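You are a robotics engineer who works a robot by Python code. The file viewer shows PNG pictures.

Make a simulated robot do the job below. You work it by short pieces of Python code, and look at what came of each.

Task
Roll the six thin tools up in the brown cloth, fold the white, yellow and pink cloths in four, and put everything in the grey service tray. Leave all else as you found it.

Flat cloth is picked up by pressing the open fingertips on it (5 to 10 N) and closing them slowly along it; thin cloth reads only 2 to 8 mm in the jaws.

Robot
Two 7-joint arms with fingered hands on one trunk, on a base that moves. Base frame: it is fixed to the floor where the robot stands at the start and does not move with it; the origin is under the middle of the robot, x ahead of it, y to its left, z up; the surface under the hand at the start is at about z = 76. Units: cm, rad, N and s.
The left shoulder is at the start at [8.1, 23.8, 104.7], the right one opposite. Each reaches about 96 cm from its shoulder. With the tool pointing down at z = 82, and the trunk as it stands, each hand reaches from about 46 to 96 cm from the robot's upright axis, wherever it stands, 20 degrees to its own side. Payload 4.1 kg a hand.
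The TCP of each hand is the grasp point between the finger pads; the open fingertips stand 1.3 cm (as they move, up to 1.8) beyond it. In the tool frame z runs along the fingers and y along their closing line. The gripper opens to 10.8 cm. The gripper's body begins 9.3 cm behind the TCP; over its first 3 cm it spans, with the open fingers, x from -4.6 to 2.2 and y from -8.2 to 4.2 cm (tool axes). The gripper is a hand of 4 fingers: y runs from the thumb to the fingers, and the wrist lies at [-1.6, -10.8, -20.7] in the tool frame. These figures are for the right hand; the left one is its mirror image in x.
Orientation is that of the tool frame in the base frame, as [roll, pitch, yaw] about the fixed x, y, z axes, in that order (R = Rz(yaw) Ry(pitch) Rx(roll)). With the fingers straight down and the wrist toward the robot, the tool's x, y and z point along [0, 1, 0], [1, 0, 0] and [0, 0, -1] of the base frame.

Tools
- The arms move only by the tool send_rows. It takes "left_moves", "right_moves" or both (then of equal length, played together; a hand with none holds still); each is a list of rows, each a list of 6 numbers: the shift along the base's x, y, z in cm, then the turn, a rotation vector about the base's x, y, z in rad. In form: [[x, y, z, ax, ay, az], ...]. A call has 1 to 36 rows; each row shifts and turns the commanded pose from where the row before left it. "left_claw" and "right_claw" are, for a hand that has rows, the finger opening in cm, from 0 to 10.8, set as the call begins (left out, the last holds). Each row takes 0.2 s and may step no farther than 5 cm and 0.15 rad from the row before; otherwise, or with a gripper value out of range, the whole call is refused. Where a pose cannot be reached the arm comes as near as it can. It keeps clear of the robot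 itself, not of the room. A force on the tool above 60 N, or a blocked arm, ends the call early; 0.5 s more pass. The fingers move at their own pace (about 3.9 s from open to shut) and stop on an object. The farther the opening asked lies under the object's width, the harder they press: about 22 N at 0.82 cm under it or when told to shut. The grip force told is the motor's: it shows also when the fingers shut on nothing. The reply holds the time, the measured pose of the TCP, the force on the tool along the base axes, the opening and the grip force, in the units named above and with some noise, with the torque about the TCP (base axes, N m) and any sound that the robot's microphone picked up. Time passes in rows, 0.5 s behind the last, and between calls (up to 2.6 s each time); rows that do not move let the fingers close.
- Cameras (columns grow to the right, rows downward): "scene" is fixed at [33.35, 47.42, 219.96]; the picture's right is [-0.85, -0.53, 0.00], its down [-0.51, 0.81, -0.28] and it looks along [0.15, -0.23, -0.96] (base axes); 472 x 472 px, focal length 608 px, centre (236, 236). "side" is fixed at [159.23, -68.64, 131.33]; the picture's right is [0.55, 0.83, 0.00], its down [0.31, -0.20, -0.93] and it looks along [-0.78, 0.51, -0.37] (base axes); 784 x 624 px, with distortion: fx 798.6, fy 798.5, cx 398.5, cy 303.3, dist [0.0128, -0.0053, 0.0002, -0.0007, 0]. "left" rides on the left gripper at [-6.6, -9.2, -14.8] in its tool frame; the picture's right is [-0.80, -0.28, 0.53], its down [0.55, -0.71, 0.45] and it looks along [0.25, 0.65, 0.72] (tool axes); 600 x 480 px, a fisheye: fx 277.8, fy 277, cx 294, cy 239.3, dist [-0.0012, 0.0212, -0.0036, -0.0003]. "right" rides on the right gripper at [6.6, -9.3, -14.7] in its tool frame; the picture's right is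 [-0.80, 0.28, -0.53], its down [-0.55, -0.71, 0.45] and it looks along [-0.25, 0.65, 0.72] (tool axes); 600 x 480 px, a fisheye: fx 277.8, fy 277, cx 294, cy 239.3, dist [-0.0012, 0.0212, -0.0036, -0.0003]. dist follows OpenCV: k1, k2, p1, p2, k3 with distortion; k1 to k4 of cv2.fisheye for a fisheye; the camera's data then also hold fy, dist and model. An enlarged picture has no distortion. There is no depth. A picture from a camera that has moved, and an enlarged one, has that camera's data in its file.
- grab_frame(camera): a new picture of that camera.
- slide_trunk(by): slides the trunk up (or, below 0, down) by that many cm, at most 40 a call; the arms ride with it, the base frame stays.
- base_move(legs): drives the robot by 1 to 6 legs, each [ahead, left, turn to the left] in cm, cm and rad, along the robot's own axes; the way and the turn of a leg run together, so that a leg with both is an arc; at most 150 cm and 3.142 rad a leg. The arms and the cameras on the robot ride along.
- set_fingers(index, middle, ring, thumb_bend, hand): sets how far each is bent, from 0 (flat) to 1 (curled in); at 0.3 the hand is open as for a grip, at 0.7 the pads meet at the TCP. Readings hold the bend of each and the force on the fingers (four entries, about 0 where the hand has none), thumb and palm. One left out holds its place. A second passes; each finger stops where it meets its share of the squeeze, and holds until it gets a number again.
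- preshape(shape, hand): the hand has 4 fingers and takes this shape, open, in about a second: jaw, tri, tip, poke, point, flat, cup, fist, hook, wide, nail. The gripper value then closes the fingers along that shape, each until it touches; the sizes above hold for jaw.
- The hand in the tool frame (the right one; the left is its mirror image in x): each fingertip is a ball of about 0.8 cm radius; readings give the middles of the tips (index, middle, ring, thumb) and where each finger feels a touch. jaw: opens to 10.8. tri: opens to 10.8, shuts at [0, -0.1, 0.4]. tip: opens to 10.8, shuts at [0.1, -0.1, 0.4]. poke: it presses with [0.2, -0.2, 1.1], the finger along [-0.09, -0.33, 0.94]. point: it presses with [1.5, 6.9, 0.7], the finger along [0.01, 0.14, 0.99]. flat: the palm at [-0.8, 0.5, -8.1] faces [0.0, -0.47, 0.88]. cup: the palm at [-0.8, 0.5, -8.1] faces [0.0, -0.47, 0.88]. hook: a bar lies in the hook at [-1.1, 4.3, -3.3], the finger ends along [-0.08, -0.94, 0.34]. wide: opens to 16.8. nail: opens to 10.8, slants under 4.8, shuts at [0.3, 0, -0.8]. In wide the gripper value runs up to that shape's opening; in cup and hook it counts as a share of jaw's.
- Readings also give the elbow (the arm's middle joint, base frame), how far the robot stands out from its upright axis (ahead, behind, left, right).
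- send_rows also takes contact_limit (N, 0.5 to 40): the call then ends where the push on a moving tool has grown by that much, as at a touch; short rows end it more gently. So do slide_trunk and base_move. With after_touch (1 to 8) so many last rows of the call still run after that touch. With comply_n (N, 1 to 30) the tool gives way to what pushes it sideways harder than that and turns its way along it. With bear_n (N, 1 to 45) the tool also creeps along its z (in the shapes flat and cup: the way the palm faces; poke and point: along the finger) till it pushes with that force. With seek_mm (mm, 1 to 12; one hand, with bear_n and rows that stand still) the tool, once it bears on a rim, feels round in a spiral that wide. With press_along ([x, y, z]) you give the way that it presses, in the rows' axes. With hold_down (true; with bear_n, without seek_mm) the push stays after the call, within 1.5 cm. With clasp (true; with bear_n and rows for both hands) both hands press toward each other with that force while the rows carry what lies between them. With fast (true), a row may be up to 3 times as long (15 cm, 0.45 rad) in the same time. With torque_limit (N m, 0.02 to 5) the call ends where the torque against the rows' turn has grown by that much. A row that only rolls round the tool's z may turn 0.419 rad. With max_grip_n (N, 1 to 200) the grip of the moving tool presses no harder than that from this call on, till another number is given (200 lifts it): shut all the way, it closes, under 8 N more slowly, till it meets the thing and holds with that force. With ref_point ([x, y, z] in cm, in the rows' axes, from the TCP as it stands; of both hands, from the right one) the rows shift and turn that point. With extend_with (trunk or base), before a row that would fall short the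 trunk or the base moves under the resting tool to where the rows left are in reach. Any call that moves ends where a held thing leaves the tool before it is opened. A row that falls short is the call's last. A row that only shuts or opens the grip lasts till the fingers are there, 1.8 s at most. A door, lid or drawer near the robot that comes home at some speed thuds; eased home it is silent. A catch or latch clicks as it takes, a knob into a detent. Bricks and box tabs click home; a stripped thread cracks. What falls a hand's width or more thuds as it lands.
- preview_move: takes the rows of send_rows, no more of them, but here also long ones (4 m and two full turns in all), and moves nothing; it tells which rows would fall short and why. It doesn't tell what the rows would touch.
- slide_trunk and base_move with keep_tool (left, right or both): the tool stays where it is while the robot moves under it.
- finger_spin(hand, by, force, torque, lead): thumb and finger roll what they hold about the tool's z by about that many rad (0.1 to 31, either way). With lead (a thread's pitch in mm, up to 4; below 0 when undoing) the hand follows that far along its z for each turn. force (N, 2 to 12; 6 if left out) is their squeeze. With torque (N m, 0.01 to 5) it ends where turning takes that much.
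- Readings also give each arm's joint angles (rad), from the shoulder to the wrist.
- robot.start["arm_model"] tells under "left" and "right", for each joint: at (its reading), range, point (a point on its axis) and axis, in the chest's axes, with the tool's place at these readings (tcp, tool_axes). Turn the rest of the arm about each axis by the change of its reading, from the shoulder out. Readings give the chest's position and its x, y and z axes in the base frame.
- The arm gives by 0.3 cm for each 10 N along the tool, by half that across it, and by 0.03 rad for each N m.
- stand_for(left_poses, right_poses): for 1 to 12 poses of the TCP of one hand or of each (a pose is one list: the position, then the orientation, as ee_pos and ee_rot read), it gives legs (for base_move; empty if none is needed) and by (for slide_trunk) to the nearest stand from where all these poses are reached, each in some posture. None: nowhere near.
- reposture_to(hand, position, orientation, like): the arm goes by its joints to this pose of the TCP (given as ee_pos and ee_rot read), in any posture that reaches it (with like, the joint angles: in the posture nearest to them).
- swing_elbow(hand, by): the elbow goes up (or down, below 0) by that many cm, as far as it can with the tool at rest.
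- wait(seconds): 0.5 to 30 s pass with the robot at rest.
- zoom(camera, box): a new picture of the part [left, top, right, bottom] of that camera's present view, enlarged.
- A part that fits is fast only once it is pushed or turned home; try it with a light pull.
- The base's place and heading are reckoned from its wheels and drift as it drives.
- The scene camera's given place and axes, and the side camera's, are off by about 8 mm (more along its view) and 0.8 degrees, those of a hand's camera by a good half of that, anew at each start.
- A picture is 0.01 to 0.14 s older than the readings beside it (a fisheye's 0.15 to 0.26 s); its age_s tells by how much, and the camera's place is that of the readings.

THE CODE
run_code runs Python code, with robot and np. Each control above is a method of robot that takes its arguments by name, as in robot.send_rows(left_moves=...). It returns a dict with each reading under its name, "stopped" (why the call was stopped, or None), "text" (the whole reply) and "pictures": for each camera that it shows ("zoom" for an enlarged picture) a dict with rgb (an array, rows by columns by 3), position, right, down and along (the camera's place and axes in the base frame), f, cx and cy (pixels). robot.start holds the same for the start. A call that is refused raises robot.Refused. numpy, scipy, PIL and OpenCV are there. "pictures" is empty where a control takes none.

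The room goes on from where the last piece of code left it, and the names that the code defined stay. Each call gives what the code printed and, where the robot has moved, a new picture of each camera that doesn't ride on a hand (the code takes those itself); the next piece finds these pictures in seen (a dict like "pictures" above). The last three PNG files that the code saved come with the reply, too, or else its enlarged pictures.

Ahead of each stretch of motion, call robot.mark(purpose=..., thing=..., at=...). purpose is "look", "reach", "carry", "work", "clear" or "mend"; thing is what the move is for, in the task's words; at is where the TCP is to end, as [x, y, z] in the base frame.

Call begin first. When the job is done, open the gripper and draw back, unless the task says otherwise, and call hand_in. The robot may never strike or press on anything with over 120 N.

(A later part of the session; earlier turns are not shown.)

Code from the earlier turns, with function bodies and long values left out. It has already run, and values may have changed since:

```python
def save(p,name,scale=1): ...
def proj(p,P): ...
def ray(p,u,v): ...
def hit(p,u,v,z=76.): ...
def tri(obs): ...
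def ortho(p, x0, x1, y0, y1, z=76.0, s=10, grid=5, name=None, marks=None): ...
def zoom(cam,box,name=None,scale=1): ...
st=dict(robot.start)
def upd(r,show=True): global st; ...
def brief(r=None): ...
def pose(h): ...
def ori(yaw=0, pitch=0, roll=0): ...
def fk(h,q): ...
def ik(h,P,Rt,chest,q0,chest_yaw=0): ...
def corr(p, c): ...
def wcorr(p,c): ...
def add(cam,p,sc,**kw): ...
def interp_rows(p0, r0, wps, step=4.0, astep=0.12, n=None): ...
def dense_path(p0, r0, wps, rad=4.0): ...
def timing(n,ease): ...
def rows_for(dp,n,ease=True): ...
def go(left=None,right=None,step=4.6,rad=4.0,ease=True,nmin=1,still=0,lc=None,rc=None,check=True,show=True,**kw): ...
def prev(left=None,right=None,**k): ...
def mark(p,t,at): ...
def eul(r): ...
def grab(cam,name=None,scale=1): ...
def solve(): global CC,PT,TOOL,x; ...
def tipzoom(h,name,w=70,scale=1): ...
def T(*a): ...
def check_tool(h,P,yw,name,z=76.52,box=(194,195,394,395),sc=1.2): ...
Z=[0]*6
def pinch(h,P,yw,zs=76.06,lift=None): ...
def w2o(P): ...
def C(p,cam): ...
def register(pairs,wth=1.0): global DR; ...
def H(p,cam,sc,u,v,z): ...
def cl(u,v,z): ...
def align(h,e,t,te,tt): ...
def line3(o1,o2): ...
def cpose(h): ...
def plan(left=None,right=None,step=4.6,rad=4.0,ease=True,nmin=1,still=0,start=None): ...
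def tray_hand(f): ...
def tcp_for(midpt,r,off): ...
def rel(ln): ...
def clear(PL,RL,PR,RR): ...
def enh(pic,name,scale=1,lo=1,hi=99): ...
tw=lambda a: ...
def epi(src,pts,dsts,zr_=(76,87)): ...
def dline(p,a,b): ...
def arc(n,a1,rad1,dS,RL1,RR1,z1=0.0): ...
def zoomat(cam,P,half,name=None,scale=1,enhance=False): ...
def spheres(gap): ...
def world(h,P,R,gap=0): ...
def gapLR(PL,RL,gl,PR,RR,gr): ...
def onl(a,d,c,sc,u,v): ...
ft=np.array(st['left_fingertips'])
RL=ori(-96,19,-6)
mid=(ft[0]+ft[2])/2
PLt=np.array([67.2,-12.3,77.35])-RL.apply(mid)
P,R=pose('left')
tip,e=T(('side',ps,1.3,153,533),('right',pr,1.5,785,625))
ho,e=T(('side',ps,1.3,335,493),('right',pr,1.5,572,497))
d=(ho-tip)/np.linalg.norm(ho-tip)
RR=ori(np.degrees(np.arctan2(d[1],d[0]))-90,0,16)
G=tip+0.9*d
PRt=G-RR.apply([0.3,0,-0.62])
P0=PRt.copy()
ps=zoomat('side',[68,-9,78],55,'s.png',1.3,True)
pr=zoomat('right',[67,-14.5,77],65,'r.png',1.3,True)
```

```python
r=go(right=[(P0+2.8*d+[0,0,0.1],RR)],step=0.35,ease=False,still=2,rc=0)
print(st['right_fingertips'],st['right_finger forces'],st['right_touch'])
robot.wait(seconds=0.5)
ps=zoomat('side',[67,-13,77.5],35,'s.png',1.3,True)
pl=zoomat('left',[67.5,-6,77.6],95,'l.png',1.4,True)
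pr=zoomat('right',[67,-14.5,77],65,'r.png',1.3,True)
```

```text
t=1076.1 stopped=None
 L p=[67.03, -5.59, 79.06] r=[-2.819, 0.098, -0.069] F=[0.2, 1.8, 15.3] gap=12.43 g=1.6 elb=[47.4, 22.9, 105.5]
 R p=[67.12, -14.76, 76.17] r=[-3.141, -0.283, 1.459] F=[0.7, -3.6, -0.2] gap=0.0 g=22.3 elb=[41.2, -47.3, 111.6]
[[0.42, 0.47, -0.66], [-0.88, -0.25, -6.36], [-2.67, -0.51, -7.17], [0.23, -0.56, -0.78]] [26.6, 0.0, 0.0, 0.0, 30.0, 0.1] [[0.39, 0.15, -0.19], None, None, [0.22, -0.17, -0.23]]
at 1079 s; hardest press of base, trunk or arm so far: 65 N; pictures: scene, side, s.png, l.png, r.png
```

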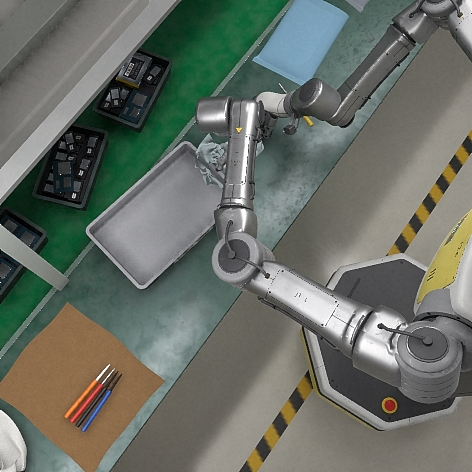

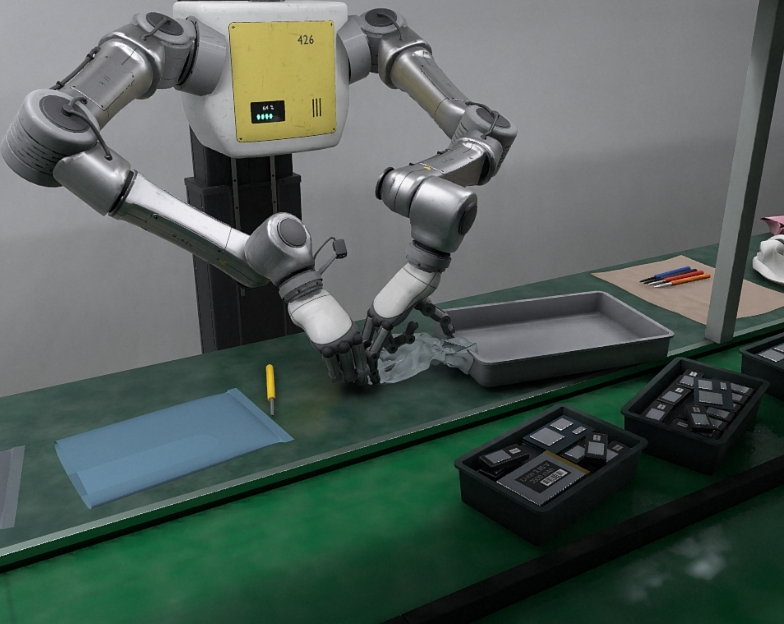

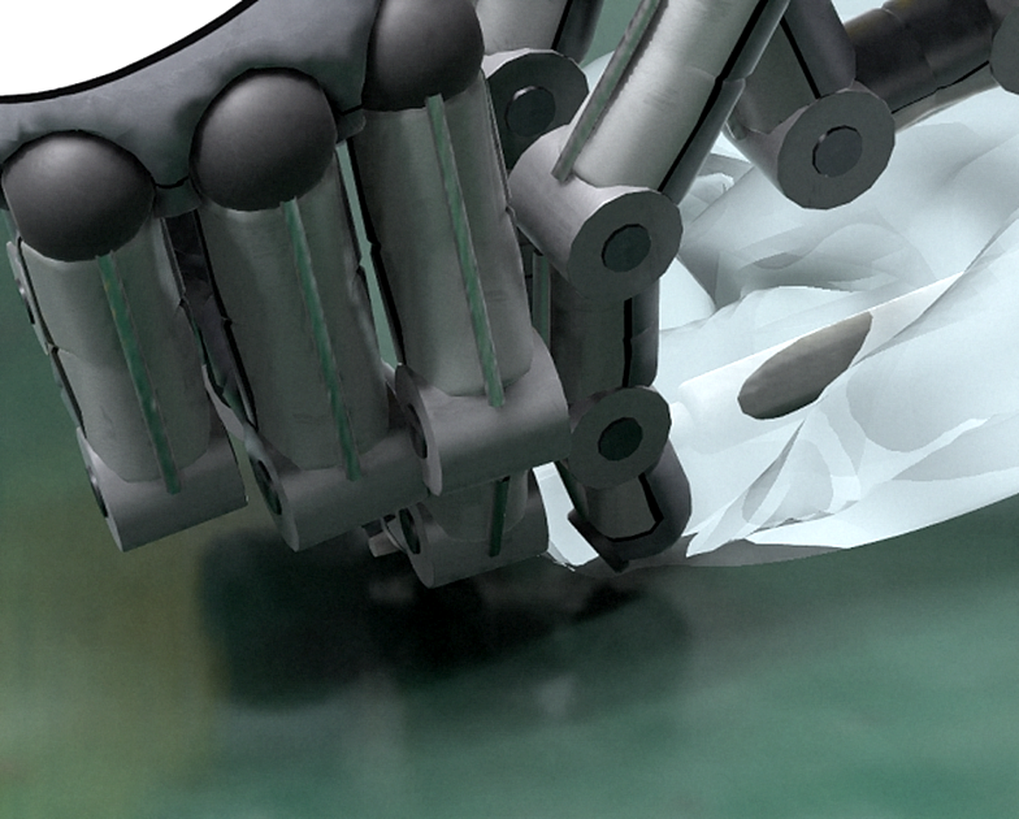

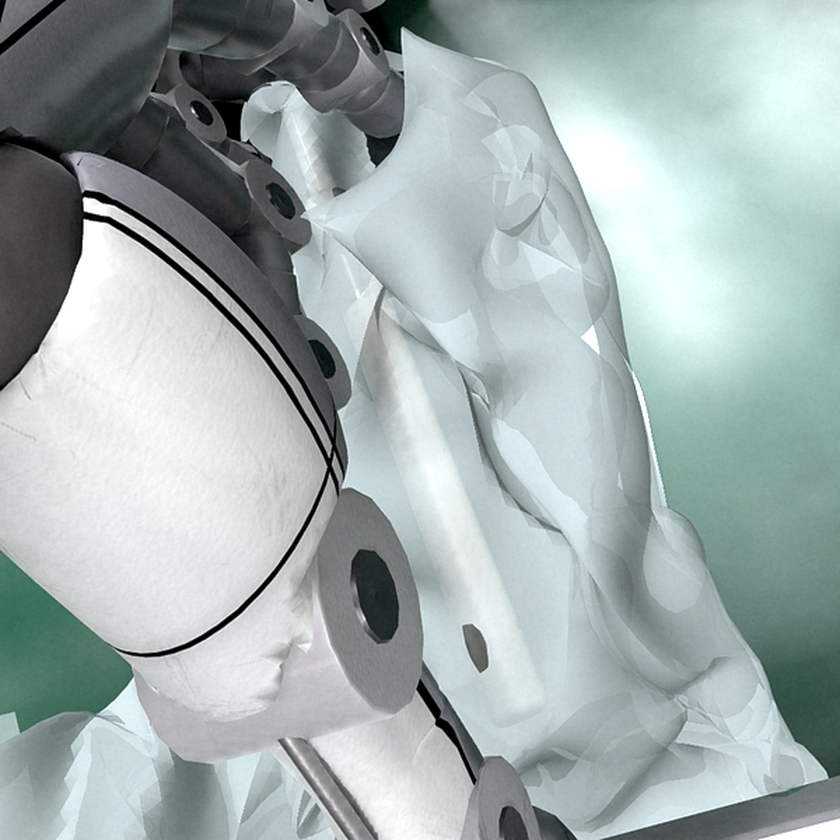

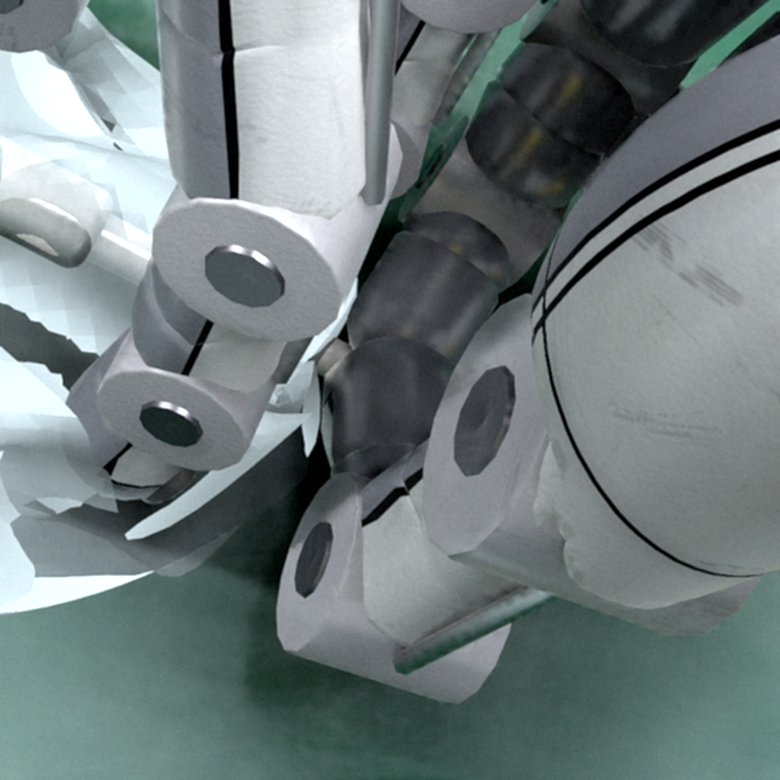

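```python
r=go(right=[(P0+2.8*d+[0,0,0.1],RR)],nmin=2,rc=1.3,show=False)
r=go(right=[(P0+0.3*d+[0,0,0.1],RR)],step=0.9,rc=1.3,still=1)
robot.wait(seconds=0.5)
ps=zoomat('side',[67,-13,77.5],35,'s.png',1.3,True)
pl=zoomat('left',[67.5,-6,77.6],95,'l.png',1.4,True)
pr=zoomat('right',[67,-14.5,77],45,'r.png',1.3,True)
```

```text
t=1084.2 stopped=None
 L p=[67.01, -5.62, 79.07] r=[-2.821, 0.098, -0.071] F=[0.5, 1.2, 15.4] gap=12.46 g=1.4 elb=[47.4, 22.9, 105.5]
 R p=[66.92, -17.25, 76.15] r=[3.136, -0.278, 1.461] F=[2.4, -0.5, -1.6] gap=1.41 g=0.0 elb=[40.0, -48.9, 111.9]
at 1087 s; hardest press of base, trunk or arm so far: 65 N; pictures: scene, side, s.png, l.png, r.png
```

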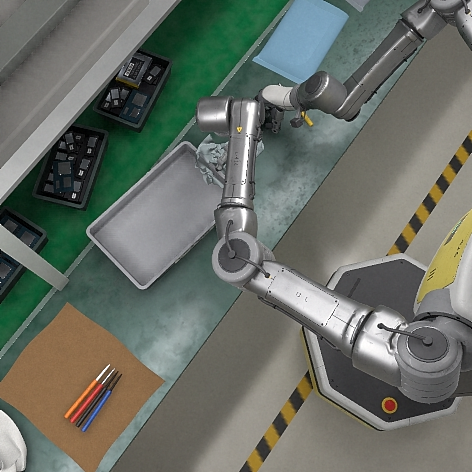

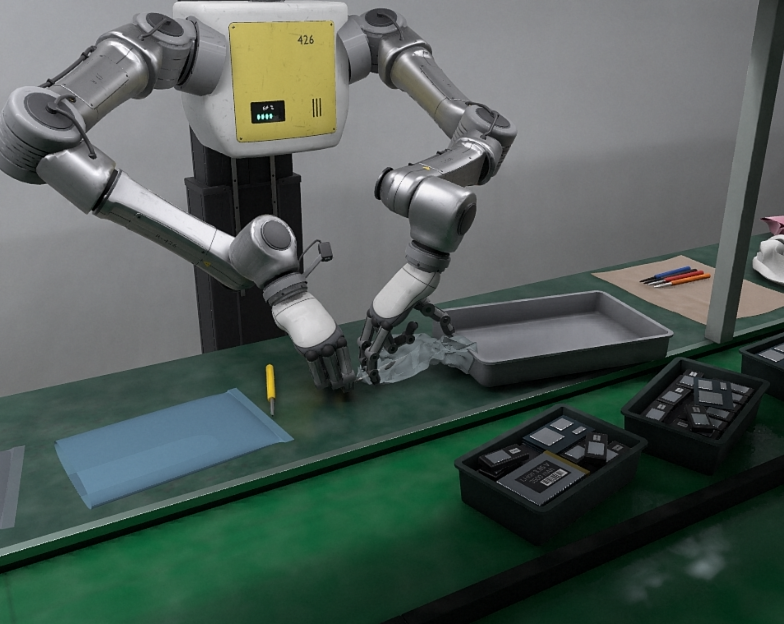

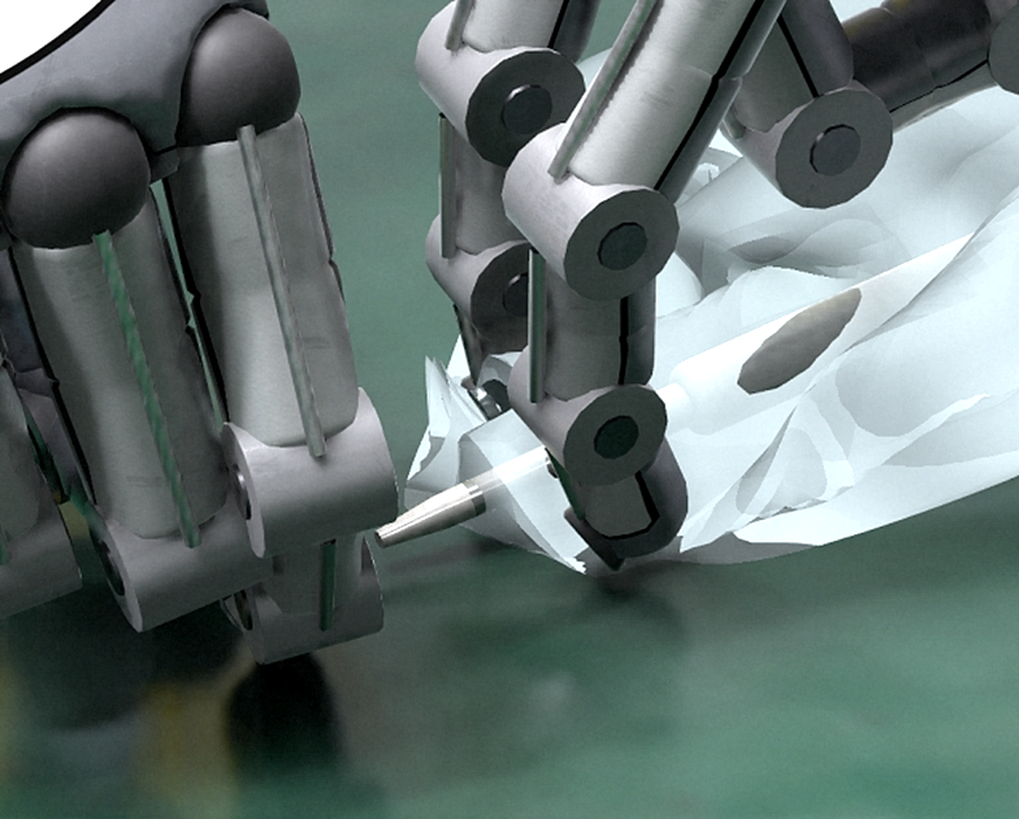

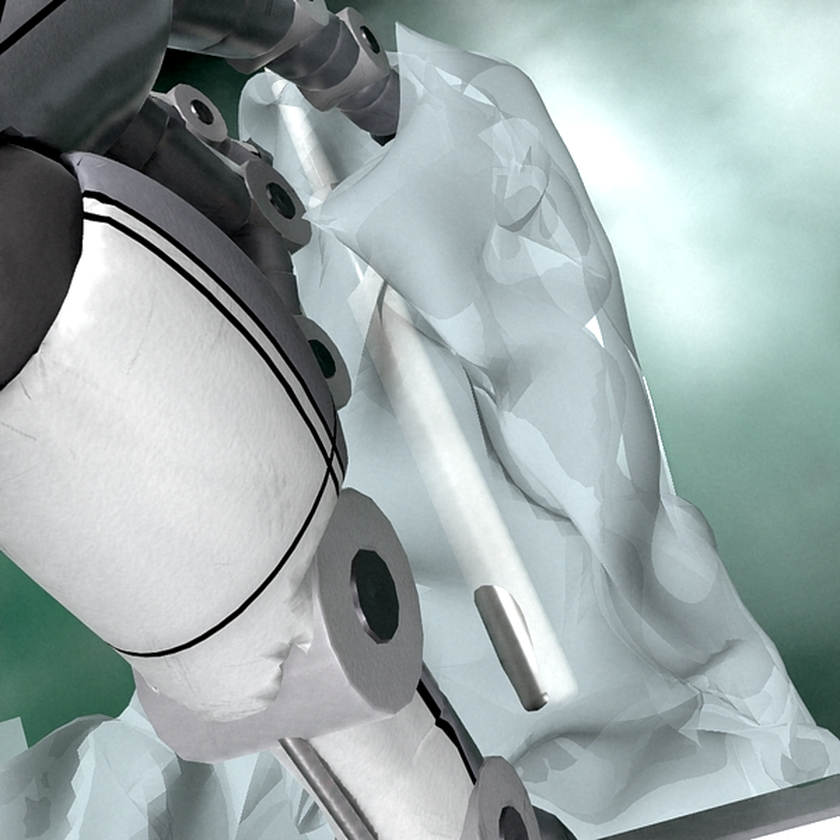

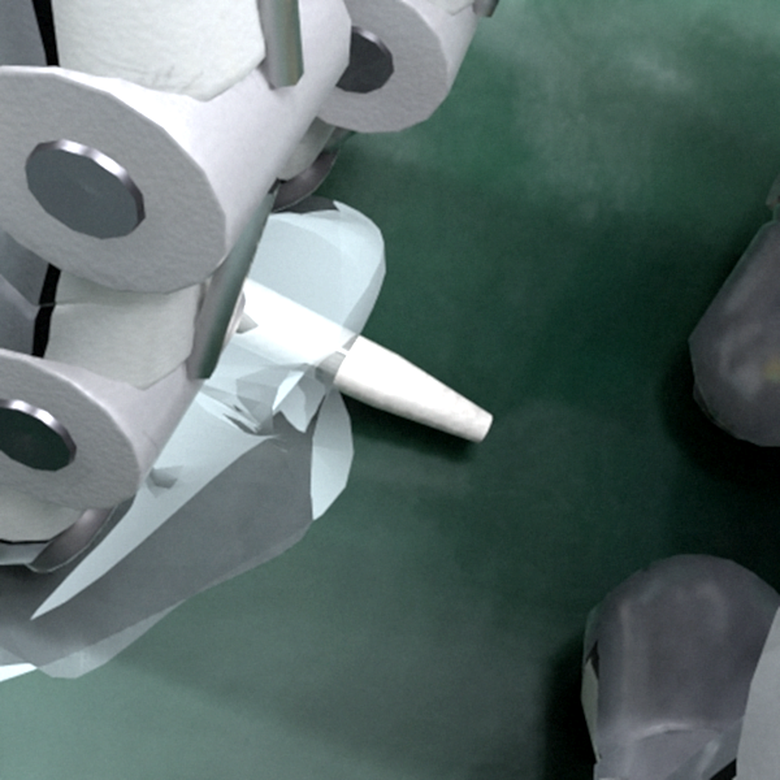

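```python
tip,e=T(('side',ps,1.3,381,538),('right',pr,1.3,485,427)); print('tip',tip,e)
ho,e=T(('side',ps,1.3,475,498),('right',pr,1.3,345,358)); print('hole',ho,e)
a,d2=line3(('side',ps,1.3,(381,538),(900,300)),('left',pl,1.4,(285,105),(548,700))); d2=d2*np.sign(d2[1]); print(a,d2,'rear',tip+15*d2)
P,R=pose('left'); print(np.round(P+R.apply(np.array(st['left_fingertips'])),2),st['left_finger forces'],st['left_touch'],st['left_bend'])
p1=zoomat('side',[68,-1,78.5],35,'s.png',1.3,True)
p2=zoomat('left',[67.5,1,78.5],90,'l.png',1.4,True)
```

```text
tip [ 67.13 -15.15  76.43] [0.05 0.05]
hole [ 67.21 -13.87  76.66] [0.1 0.1]
plane angle 74.0
[ 67.22646352 -14.94978147  76.51588327] [0.03598317 0.98056314 0.19287599] rear [67.66974761 -0.44155295 79.32313981]
[[ 65.43 -11.93  77.18]
 [ 68.62  -5.78  83.86]
 [ 69.04 -12.62  77.11]
 [ 68.61   0.88  81.6 ]] [0.0, 0.0, 0.0, 0.0, 2.6, 0.0] [None, None, None, [1.54, -7.74, 0.3]] [0.29, 0.92, 0.26, 0.02]
at 1091 s; hardest press of base, trunk or arm so far: 65 N; pictures: s.png, l.png
```

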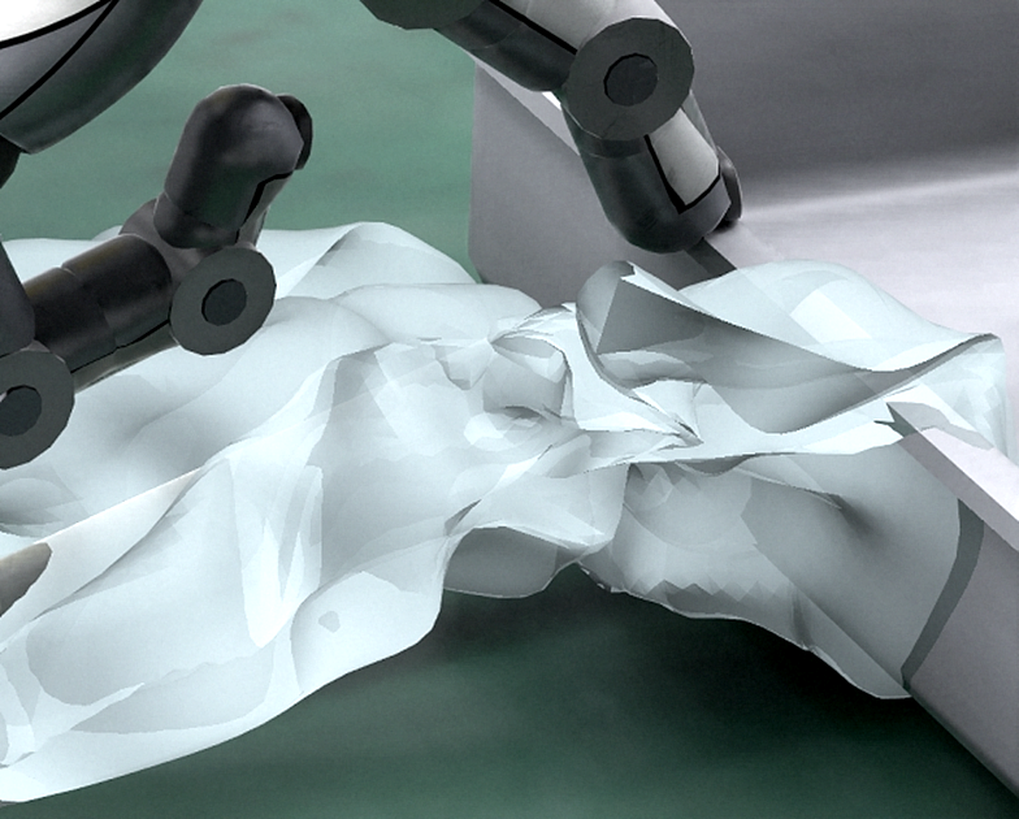

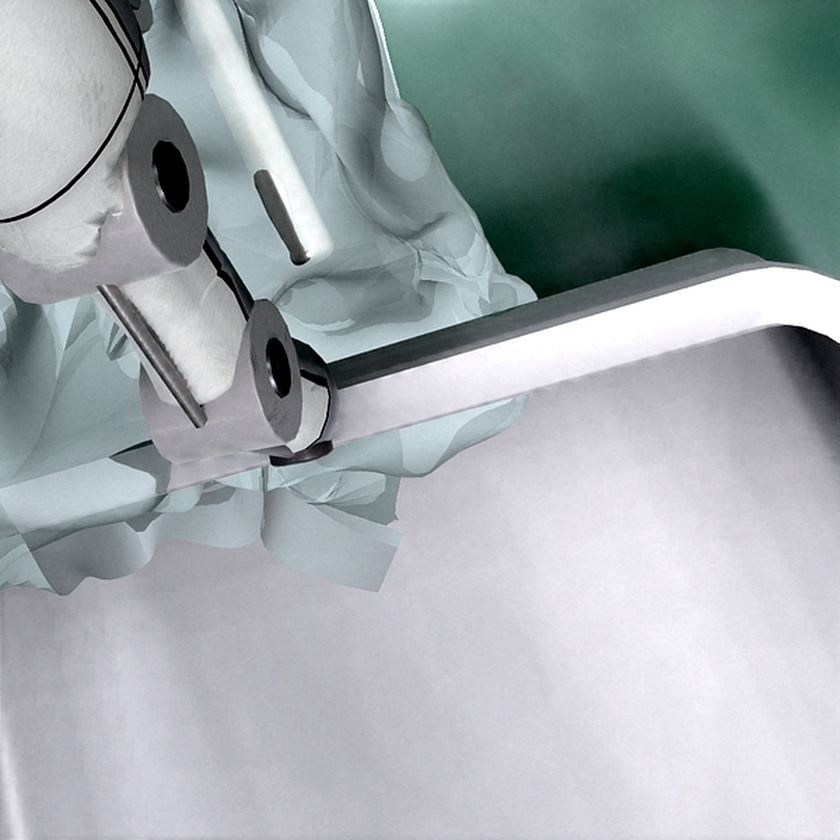

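```python
RR2=ori(-4,0,20)
off=RR2.apply([0.33,-0.04,-0.72])
def at(y): return np.array([67.13+0.04*(y+15.15),y,76.8])-off
r=go(right=[(at(-16.4),RR2)],nmin=5,rc=0)
print(st['right_fingertips'])
r=go(right=[(at(-14.15),RR2)],step=0.3,ease=False,still=2,rc=0)
print(st['right_fingertips'],st['right_finger forces'],st['left_finger forces'])
robot.wait(seconds=0.5)
ps=zoomat('side',[67,-13,77.5],35,'s.png',1.3,True)
pl=zoomat('left',[67.5,-6,77.6],110,'l.png',1.4,True)
pr=zoomat('right',[67,-14.0,77],55,'r.png',1.3,True)
```

```text
t=1095.2 stopped=None
 L p=[67.02, -5.61, 79.03] r=[-2.817, 0.096, -0.071] F=[0.0, -0.6, 16.9] gap=12.53 g=2.1 elb=[47.3, 22.8, 105.5]
 R p=[67.11, -16.43, 76.0] r=[-3.136, -0.351, 1.503] F=[1.7, -2.0, -1.1] gap=0.0 g=2.6 elb=[39.6, -49.2, 111.6]
[[0.33, 0.66, -0.7], [-0.93, -0.37, -5.56], [-2.62, -0.68, -6.39], [0.28, -0.56, -0.9]]
t=1097.7 stopped=None
 L p=[67.02, -5.62, 79.03] r=[-2.819, 0.096, -0.069] F=[0.5, 2.6, 16.1] gap=12.52 g=1.5 elb=[47.3, 22.8, 105.5]
 R p=[67.21, -14.37, 76.04] r=[-3.14, -0.344, 1.5] F=[2.3, -7.1, -0.7] gap=0.0 g=11.2 elb=[40.5, -47.9, 111.0]
[[0.33, 0.62, -0.7], [-0.91, -0.41, -5.78], [-2.65, -0.58, -6.76], [0.31, -0.55, -0.89]] [0.1, 0.0, 0.1, 0.0, 0.0, 0.1] [0.1, 0.0, 0.0, 0.0, 3.6, 0.0]
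at 1100 s; hardest press of base, trunk or arm so far: 65 N; pictures: scene, side, s.png, l.png, r.png
```

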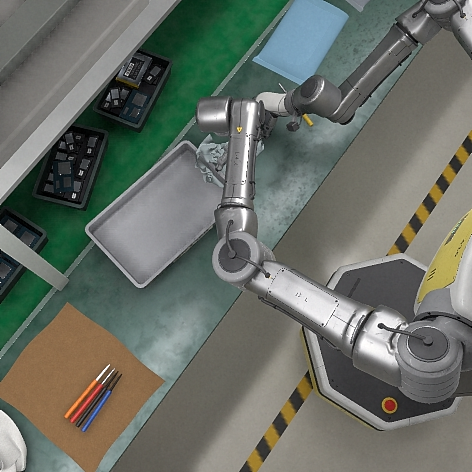

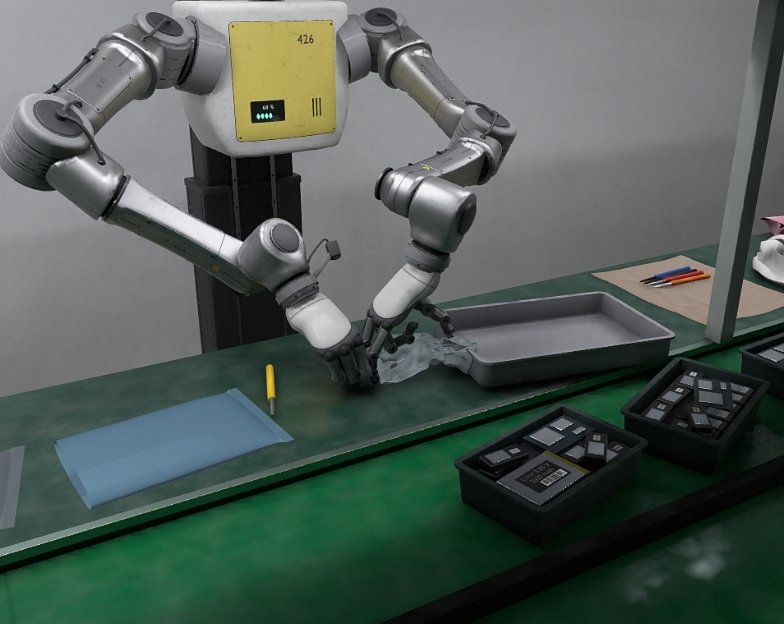

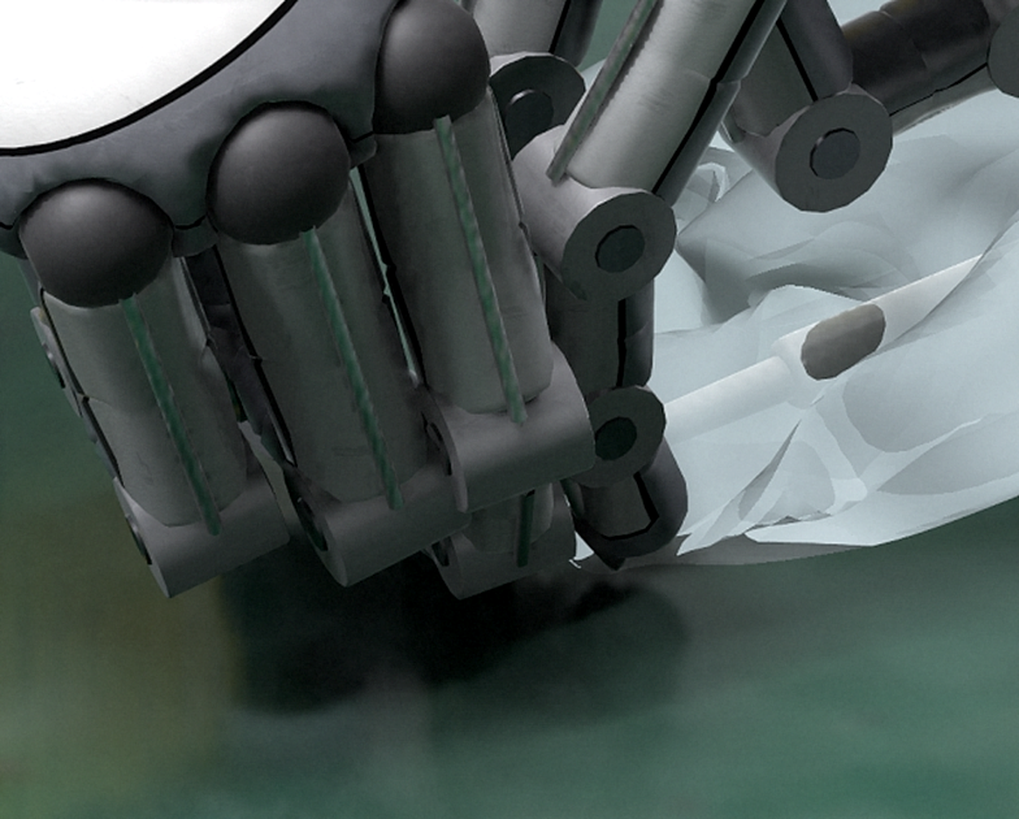

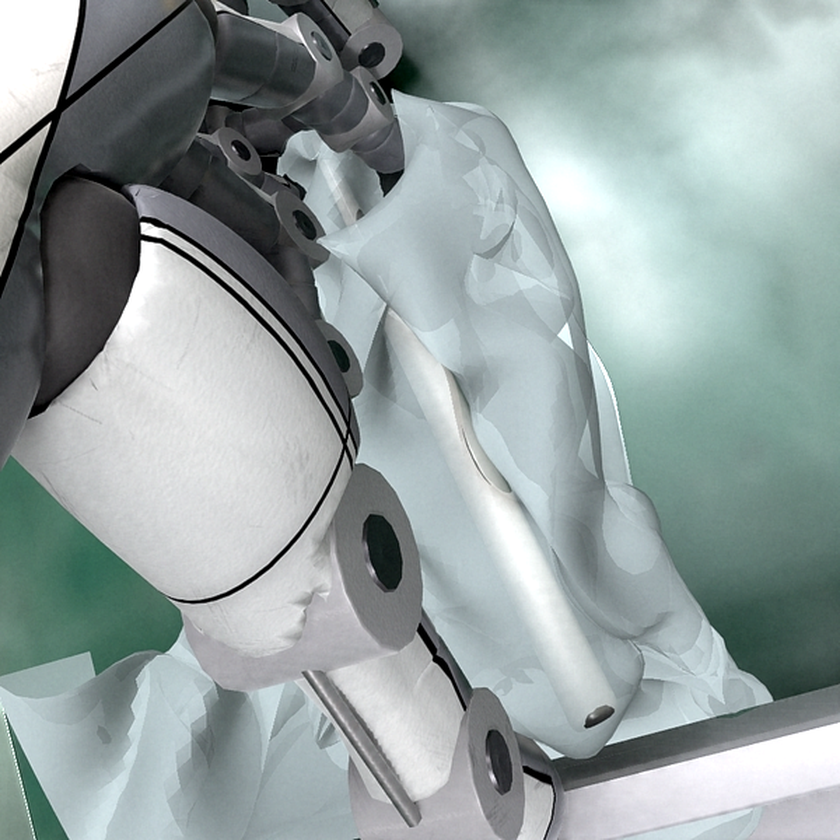

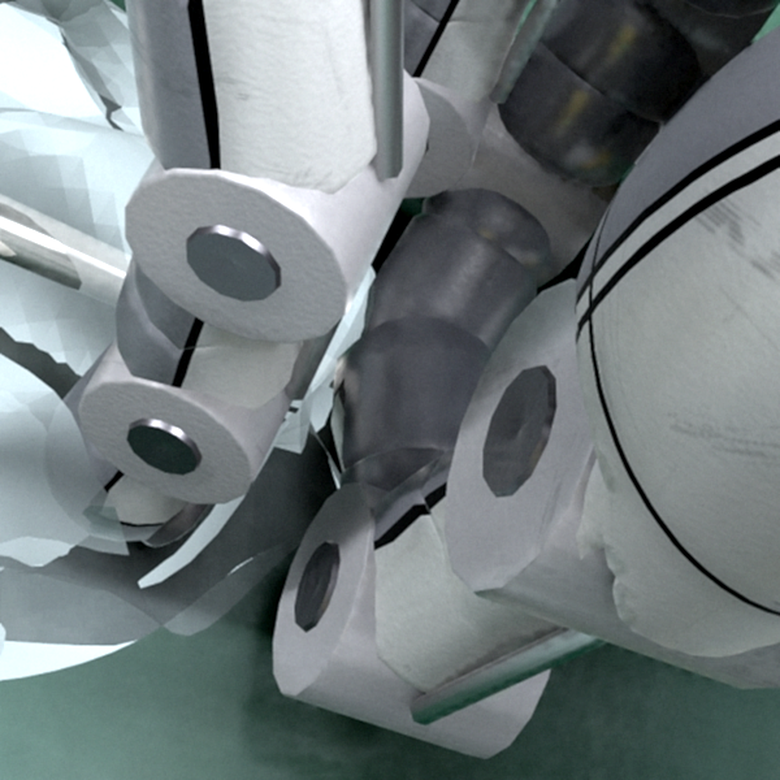

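```python
r=go(right=[(at(-15.2),RR2)],step=0.3,ease=False,still=2,rc=0)
robot.wait(seconds=0.5)
ps=zoomat('side',[67,-13,77.5],35,'s.png',1.3,True)
pr=zoomat('right',[67,-13.6,76.7],35,'r.png',1.3,True)
```

```text
t=1104.7 stopped=None
 L p=[67.03, -5.58, 79.02] r=[-2.817, 0.098, -0.072] F=[1.2, 0.3, 15.5] gap=12.54 g=2.0 elb=[47.3, 22.8, 105.5]
 R p=[67.16, -15.07, 76.02] r=[3.136, -0.351, 1.503] F=[1.3, -1.0, -1.2] gap=0.0 g=2.7 elb=[39.9, -48.5, 110.8]
at 1106 s; hardest press of base, trunk or arm so far: 65 N; pictures: scene, side, s.png, r.png
```

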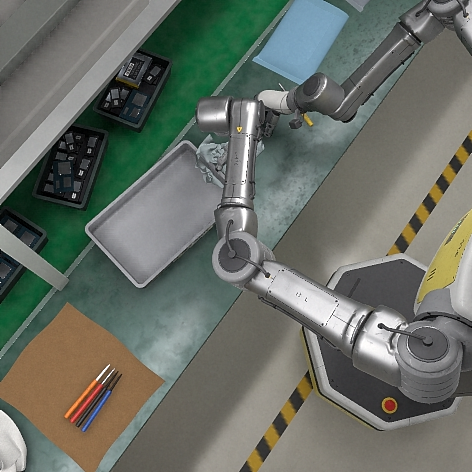

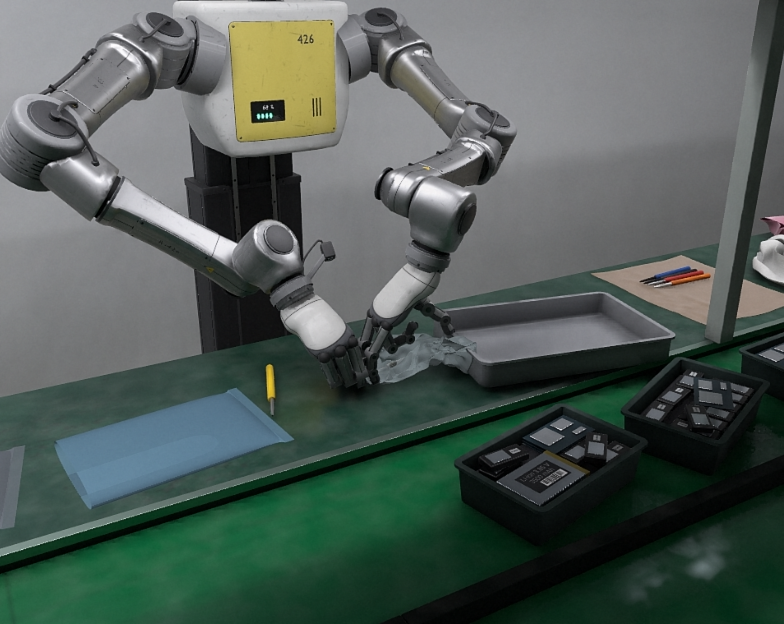

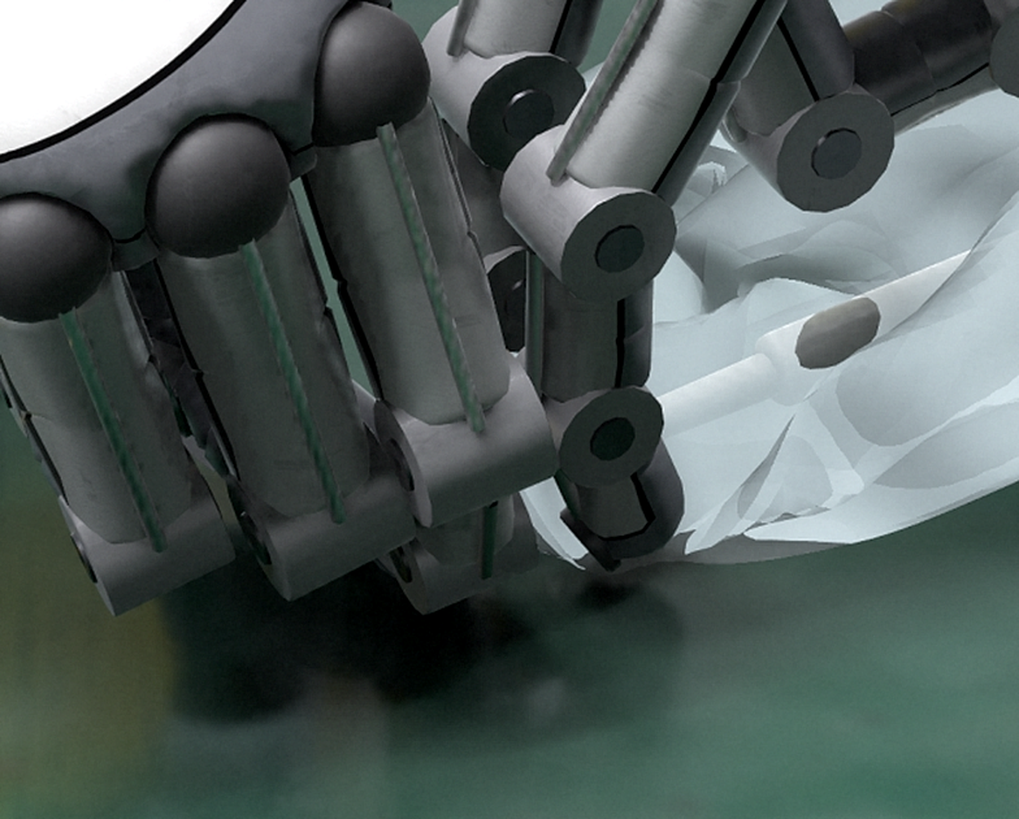

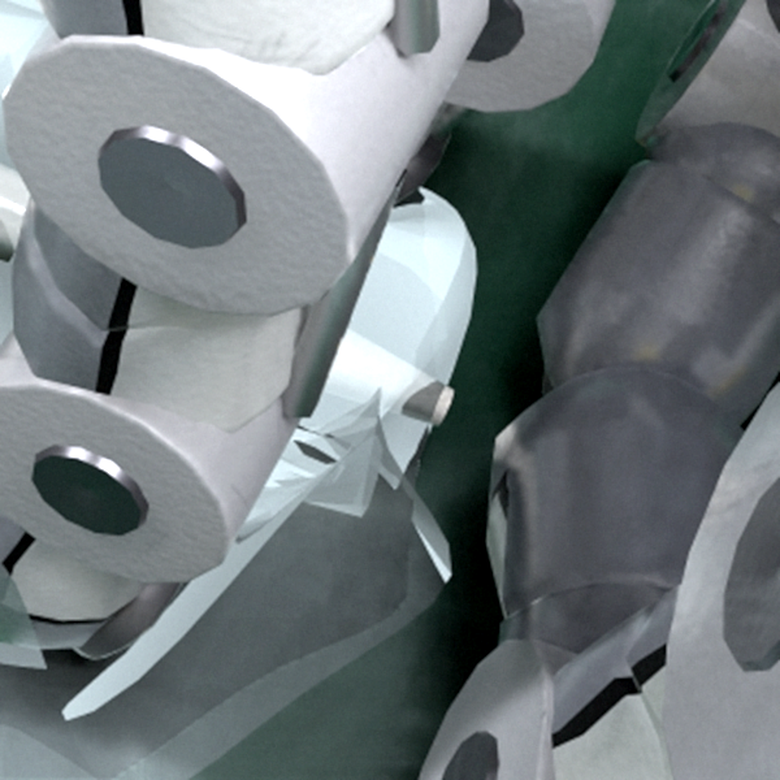

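```python
mark('mend','silver tool in the grey sleeve',[67.4,2,83])
RL0=cpose('left')[1]
RLp=ori(-90,24,2)
gro=np.array([0.05,7.08,-0.1])
PLp=np.array([67.3,-4.5,82.2])-RLp.apply(gro); print(PLp,PLp+RLp.apply([0.8,-7,-0.3]))
r=go(left=[([67.0,-5.4,82.8],RL0),(PLp,RLp)],step=1.3,still=2)
r=upd(robot.set_fingers(middle=0.27,hand='left'))
print(st['left_fingertips'])
robot.wait(seconds=0.5)
ps=zoomat('side',[67,-9,78],55,'s.png',1.3,True)
pl=zoomat('left',[67,-7,77.6],90,'l.png',1.4,True)
pr=zoomat('right',[66.5,-12,77],60,'r.png',1.4,True)
```

```text
[67.25352041  2.00926047 84.98680242] [68.04256322  8.27077609 88.13336143]
t=1109.6 stopped=None
 L p=[67.19, 2.08, 85.2] r=[-2.712, -0.032, -0.009] F=[1.1, -0.6, -0.8] gap=12.56 g=0.0 elb=[47.5, 31.3, 107.8]
 R p=[67.19, -15.13, 75.95] r=[3.136, -0.351, 1.503] F=[1.0, -1.0, -1.5] gap=0.32 g=0.0 elb=[39.8, -48.6, 110.9]
t=1110.9 stopped=None
 L p=[67.19, 2.07, 85.2] r=[-2.712, -0.032, -0.009] F=[1.0, -0.6, -0.9] gap=12.56 g=0.1 elb=[47.5, 31.3, 107.8]
 R p=[67.18, -15.13, 75.94] r=[3.136, -0.351, 1.503] F=[1.0, -1.2, -1.5] gap=0.0 g=19.5 elb=[39.8, -48.6, 110.8]
[[-0.89, 7.04, -0.12], [1.15, 0.57, -1.71], [2.64, 7.06, -0.5], [0.75, -6.99, -0.3]]
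at 1114 s; hardest press of base, trunk or arm so far: 65 N; pictures: scene, side, s.png, l.png, r.png
```

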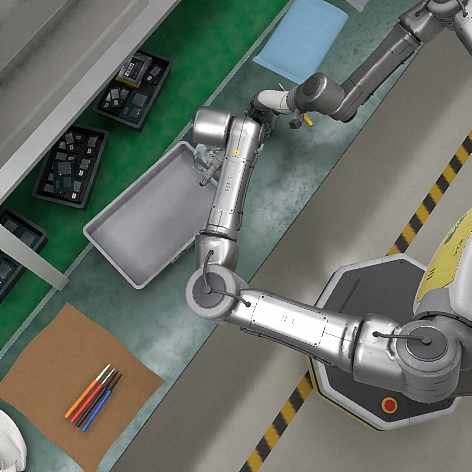

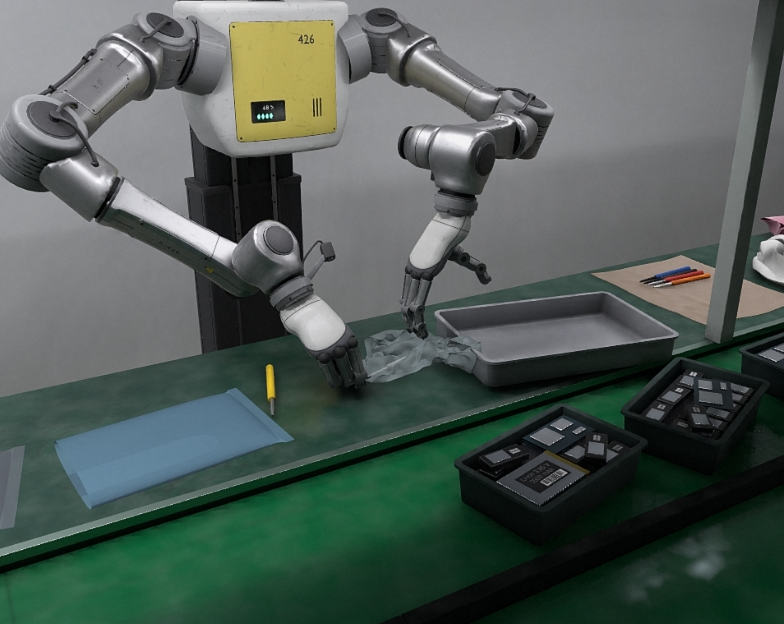

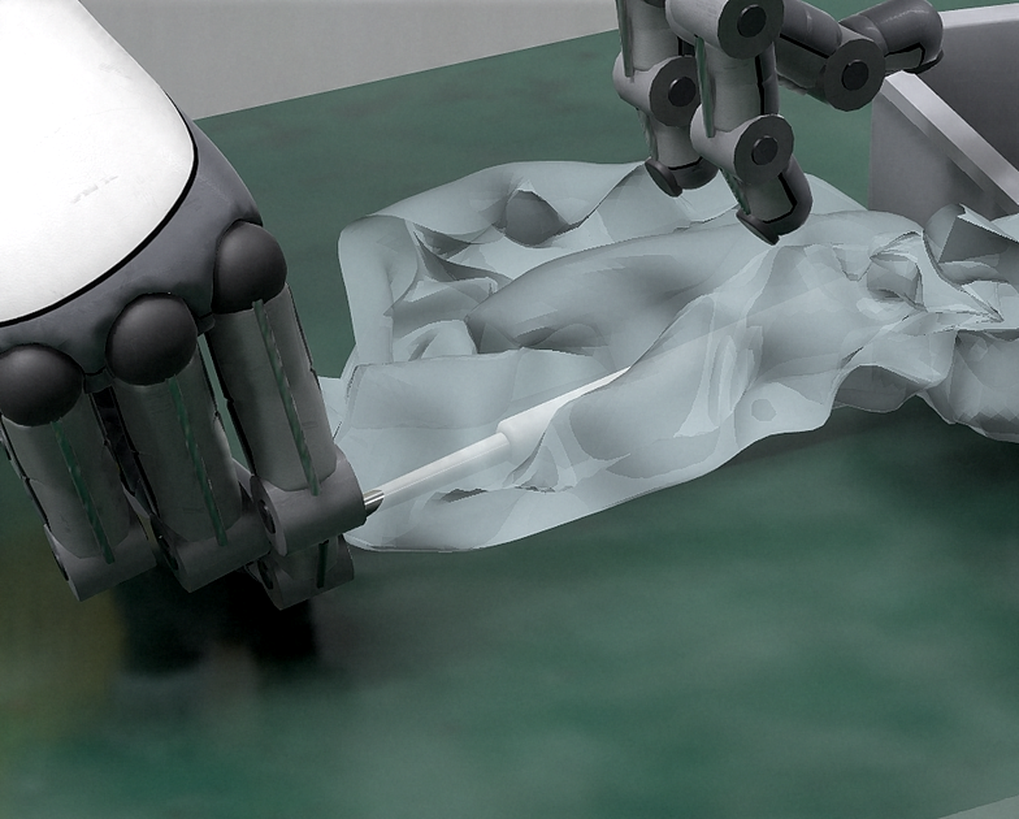

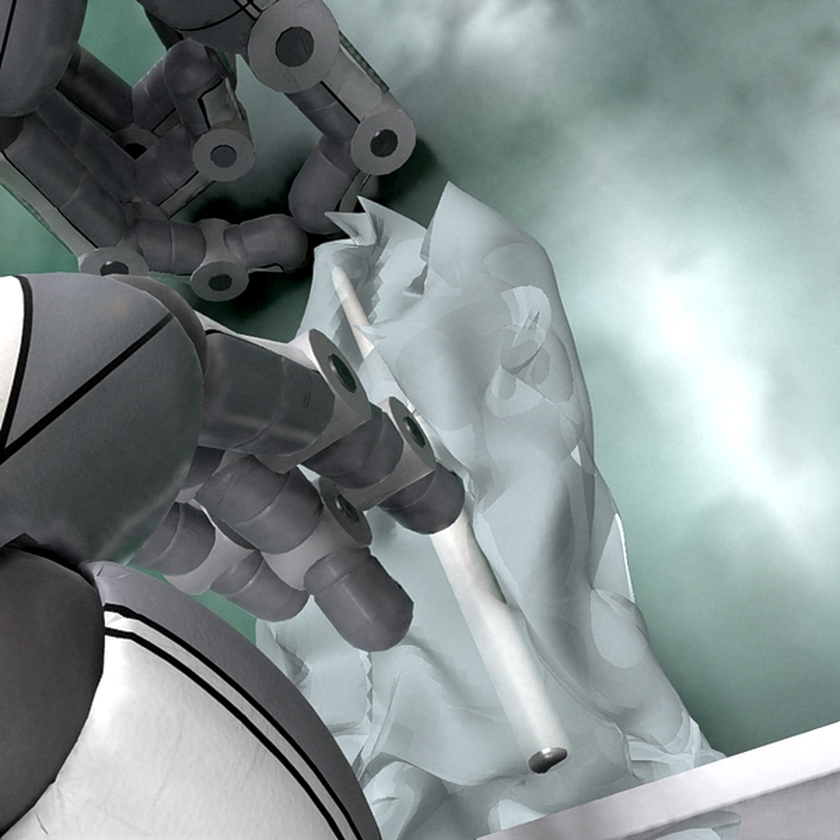

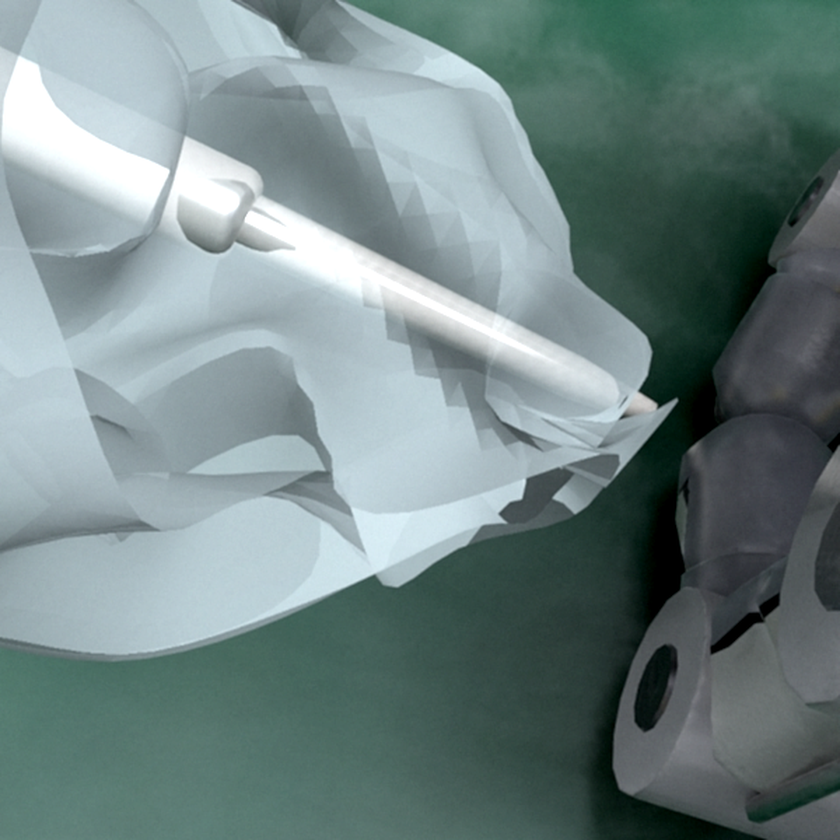

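```python
a,d2=line3(('right',pr,1.4,(655,407),(60,125)),('left',pl,1.4,(338,270),(548,755))); d2=d2*np.sign(d2[1]); print(a,d2)
tip=onl(a,d2,C(pr,'right'),1.4,657,408); print('tip',tip,'rear',tip+15*d2)
Hp=a+d2*(-4.6-a[1])/d2[1]; print(Hp)
r=upd(robot.wait(seconds=0.5),False); print(st['left_fingertips'])
ft=np.array(st['left_fingertips']); gro=(ft[0]+ft[1])/2
print('arch',H(pr,'right',1.4,250,420,76.6),H(pr,'right',1.4,270,347,77.6),'corner',H(pr,'right',1.4,676,400,77.3),H(pr,'right',1.4,395,585,77.0))
```

```text
plane angle 12.0
[ 66.32050748 -15.1300624   78.01541936] [0.07955608 0.99160826 0.10190138]
tip [ 66.42074814 -13.88063599  78.14381509] rear [67.6140893   0.9934879  79.67233574]
[67.16532745 -4.6        79.09752798]
[[-0.89, 7.04, -0.12], [1.03, 6.67, 0.44], [2.64, 7.06, -0.5], [0.82, -6.92, -0.32]]
arch [ 65.81904035 -10.22129316  76.6       ] [ 66.07001472 -10.29564239  77.6       ] corner [ 67.09879029 -14.06140391  77.3       ] [ 64.50555206 -12.14624618  77.        ]
at 1117 s; hardest press of base, trunk or arm so far: 65 N; pictures: scene, side
```

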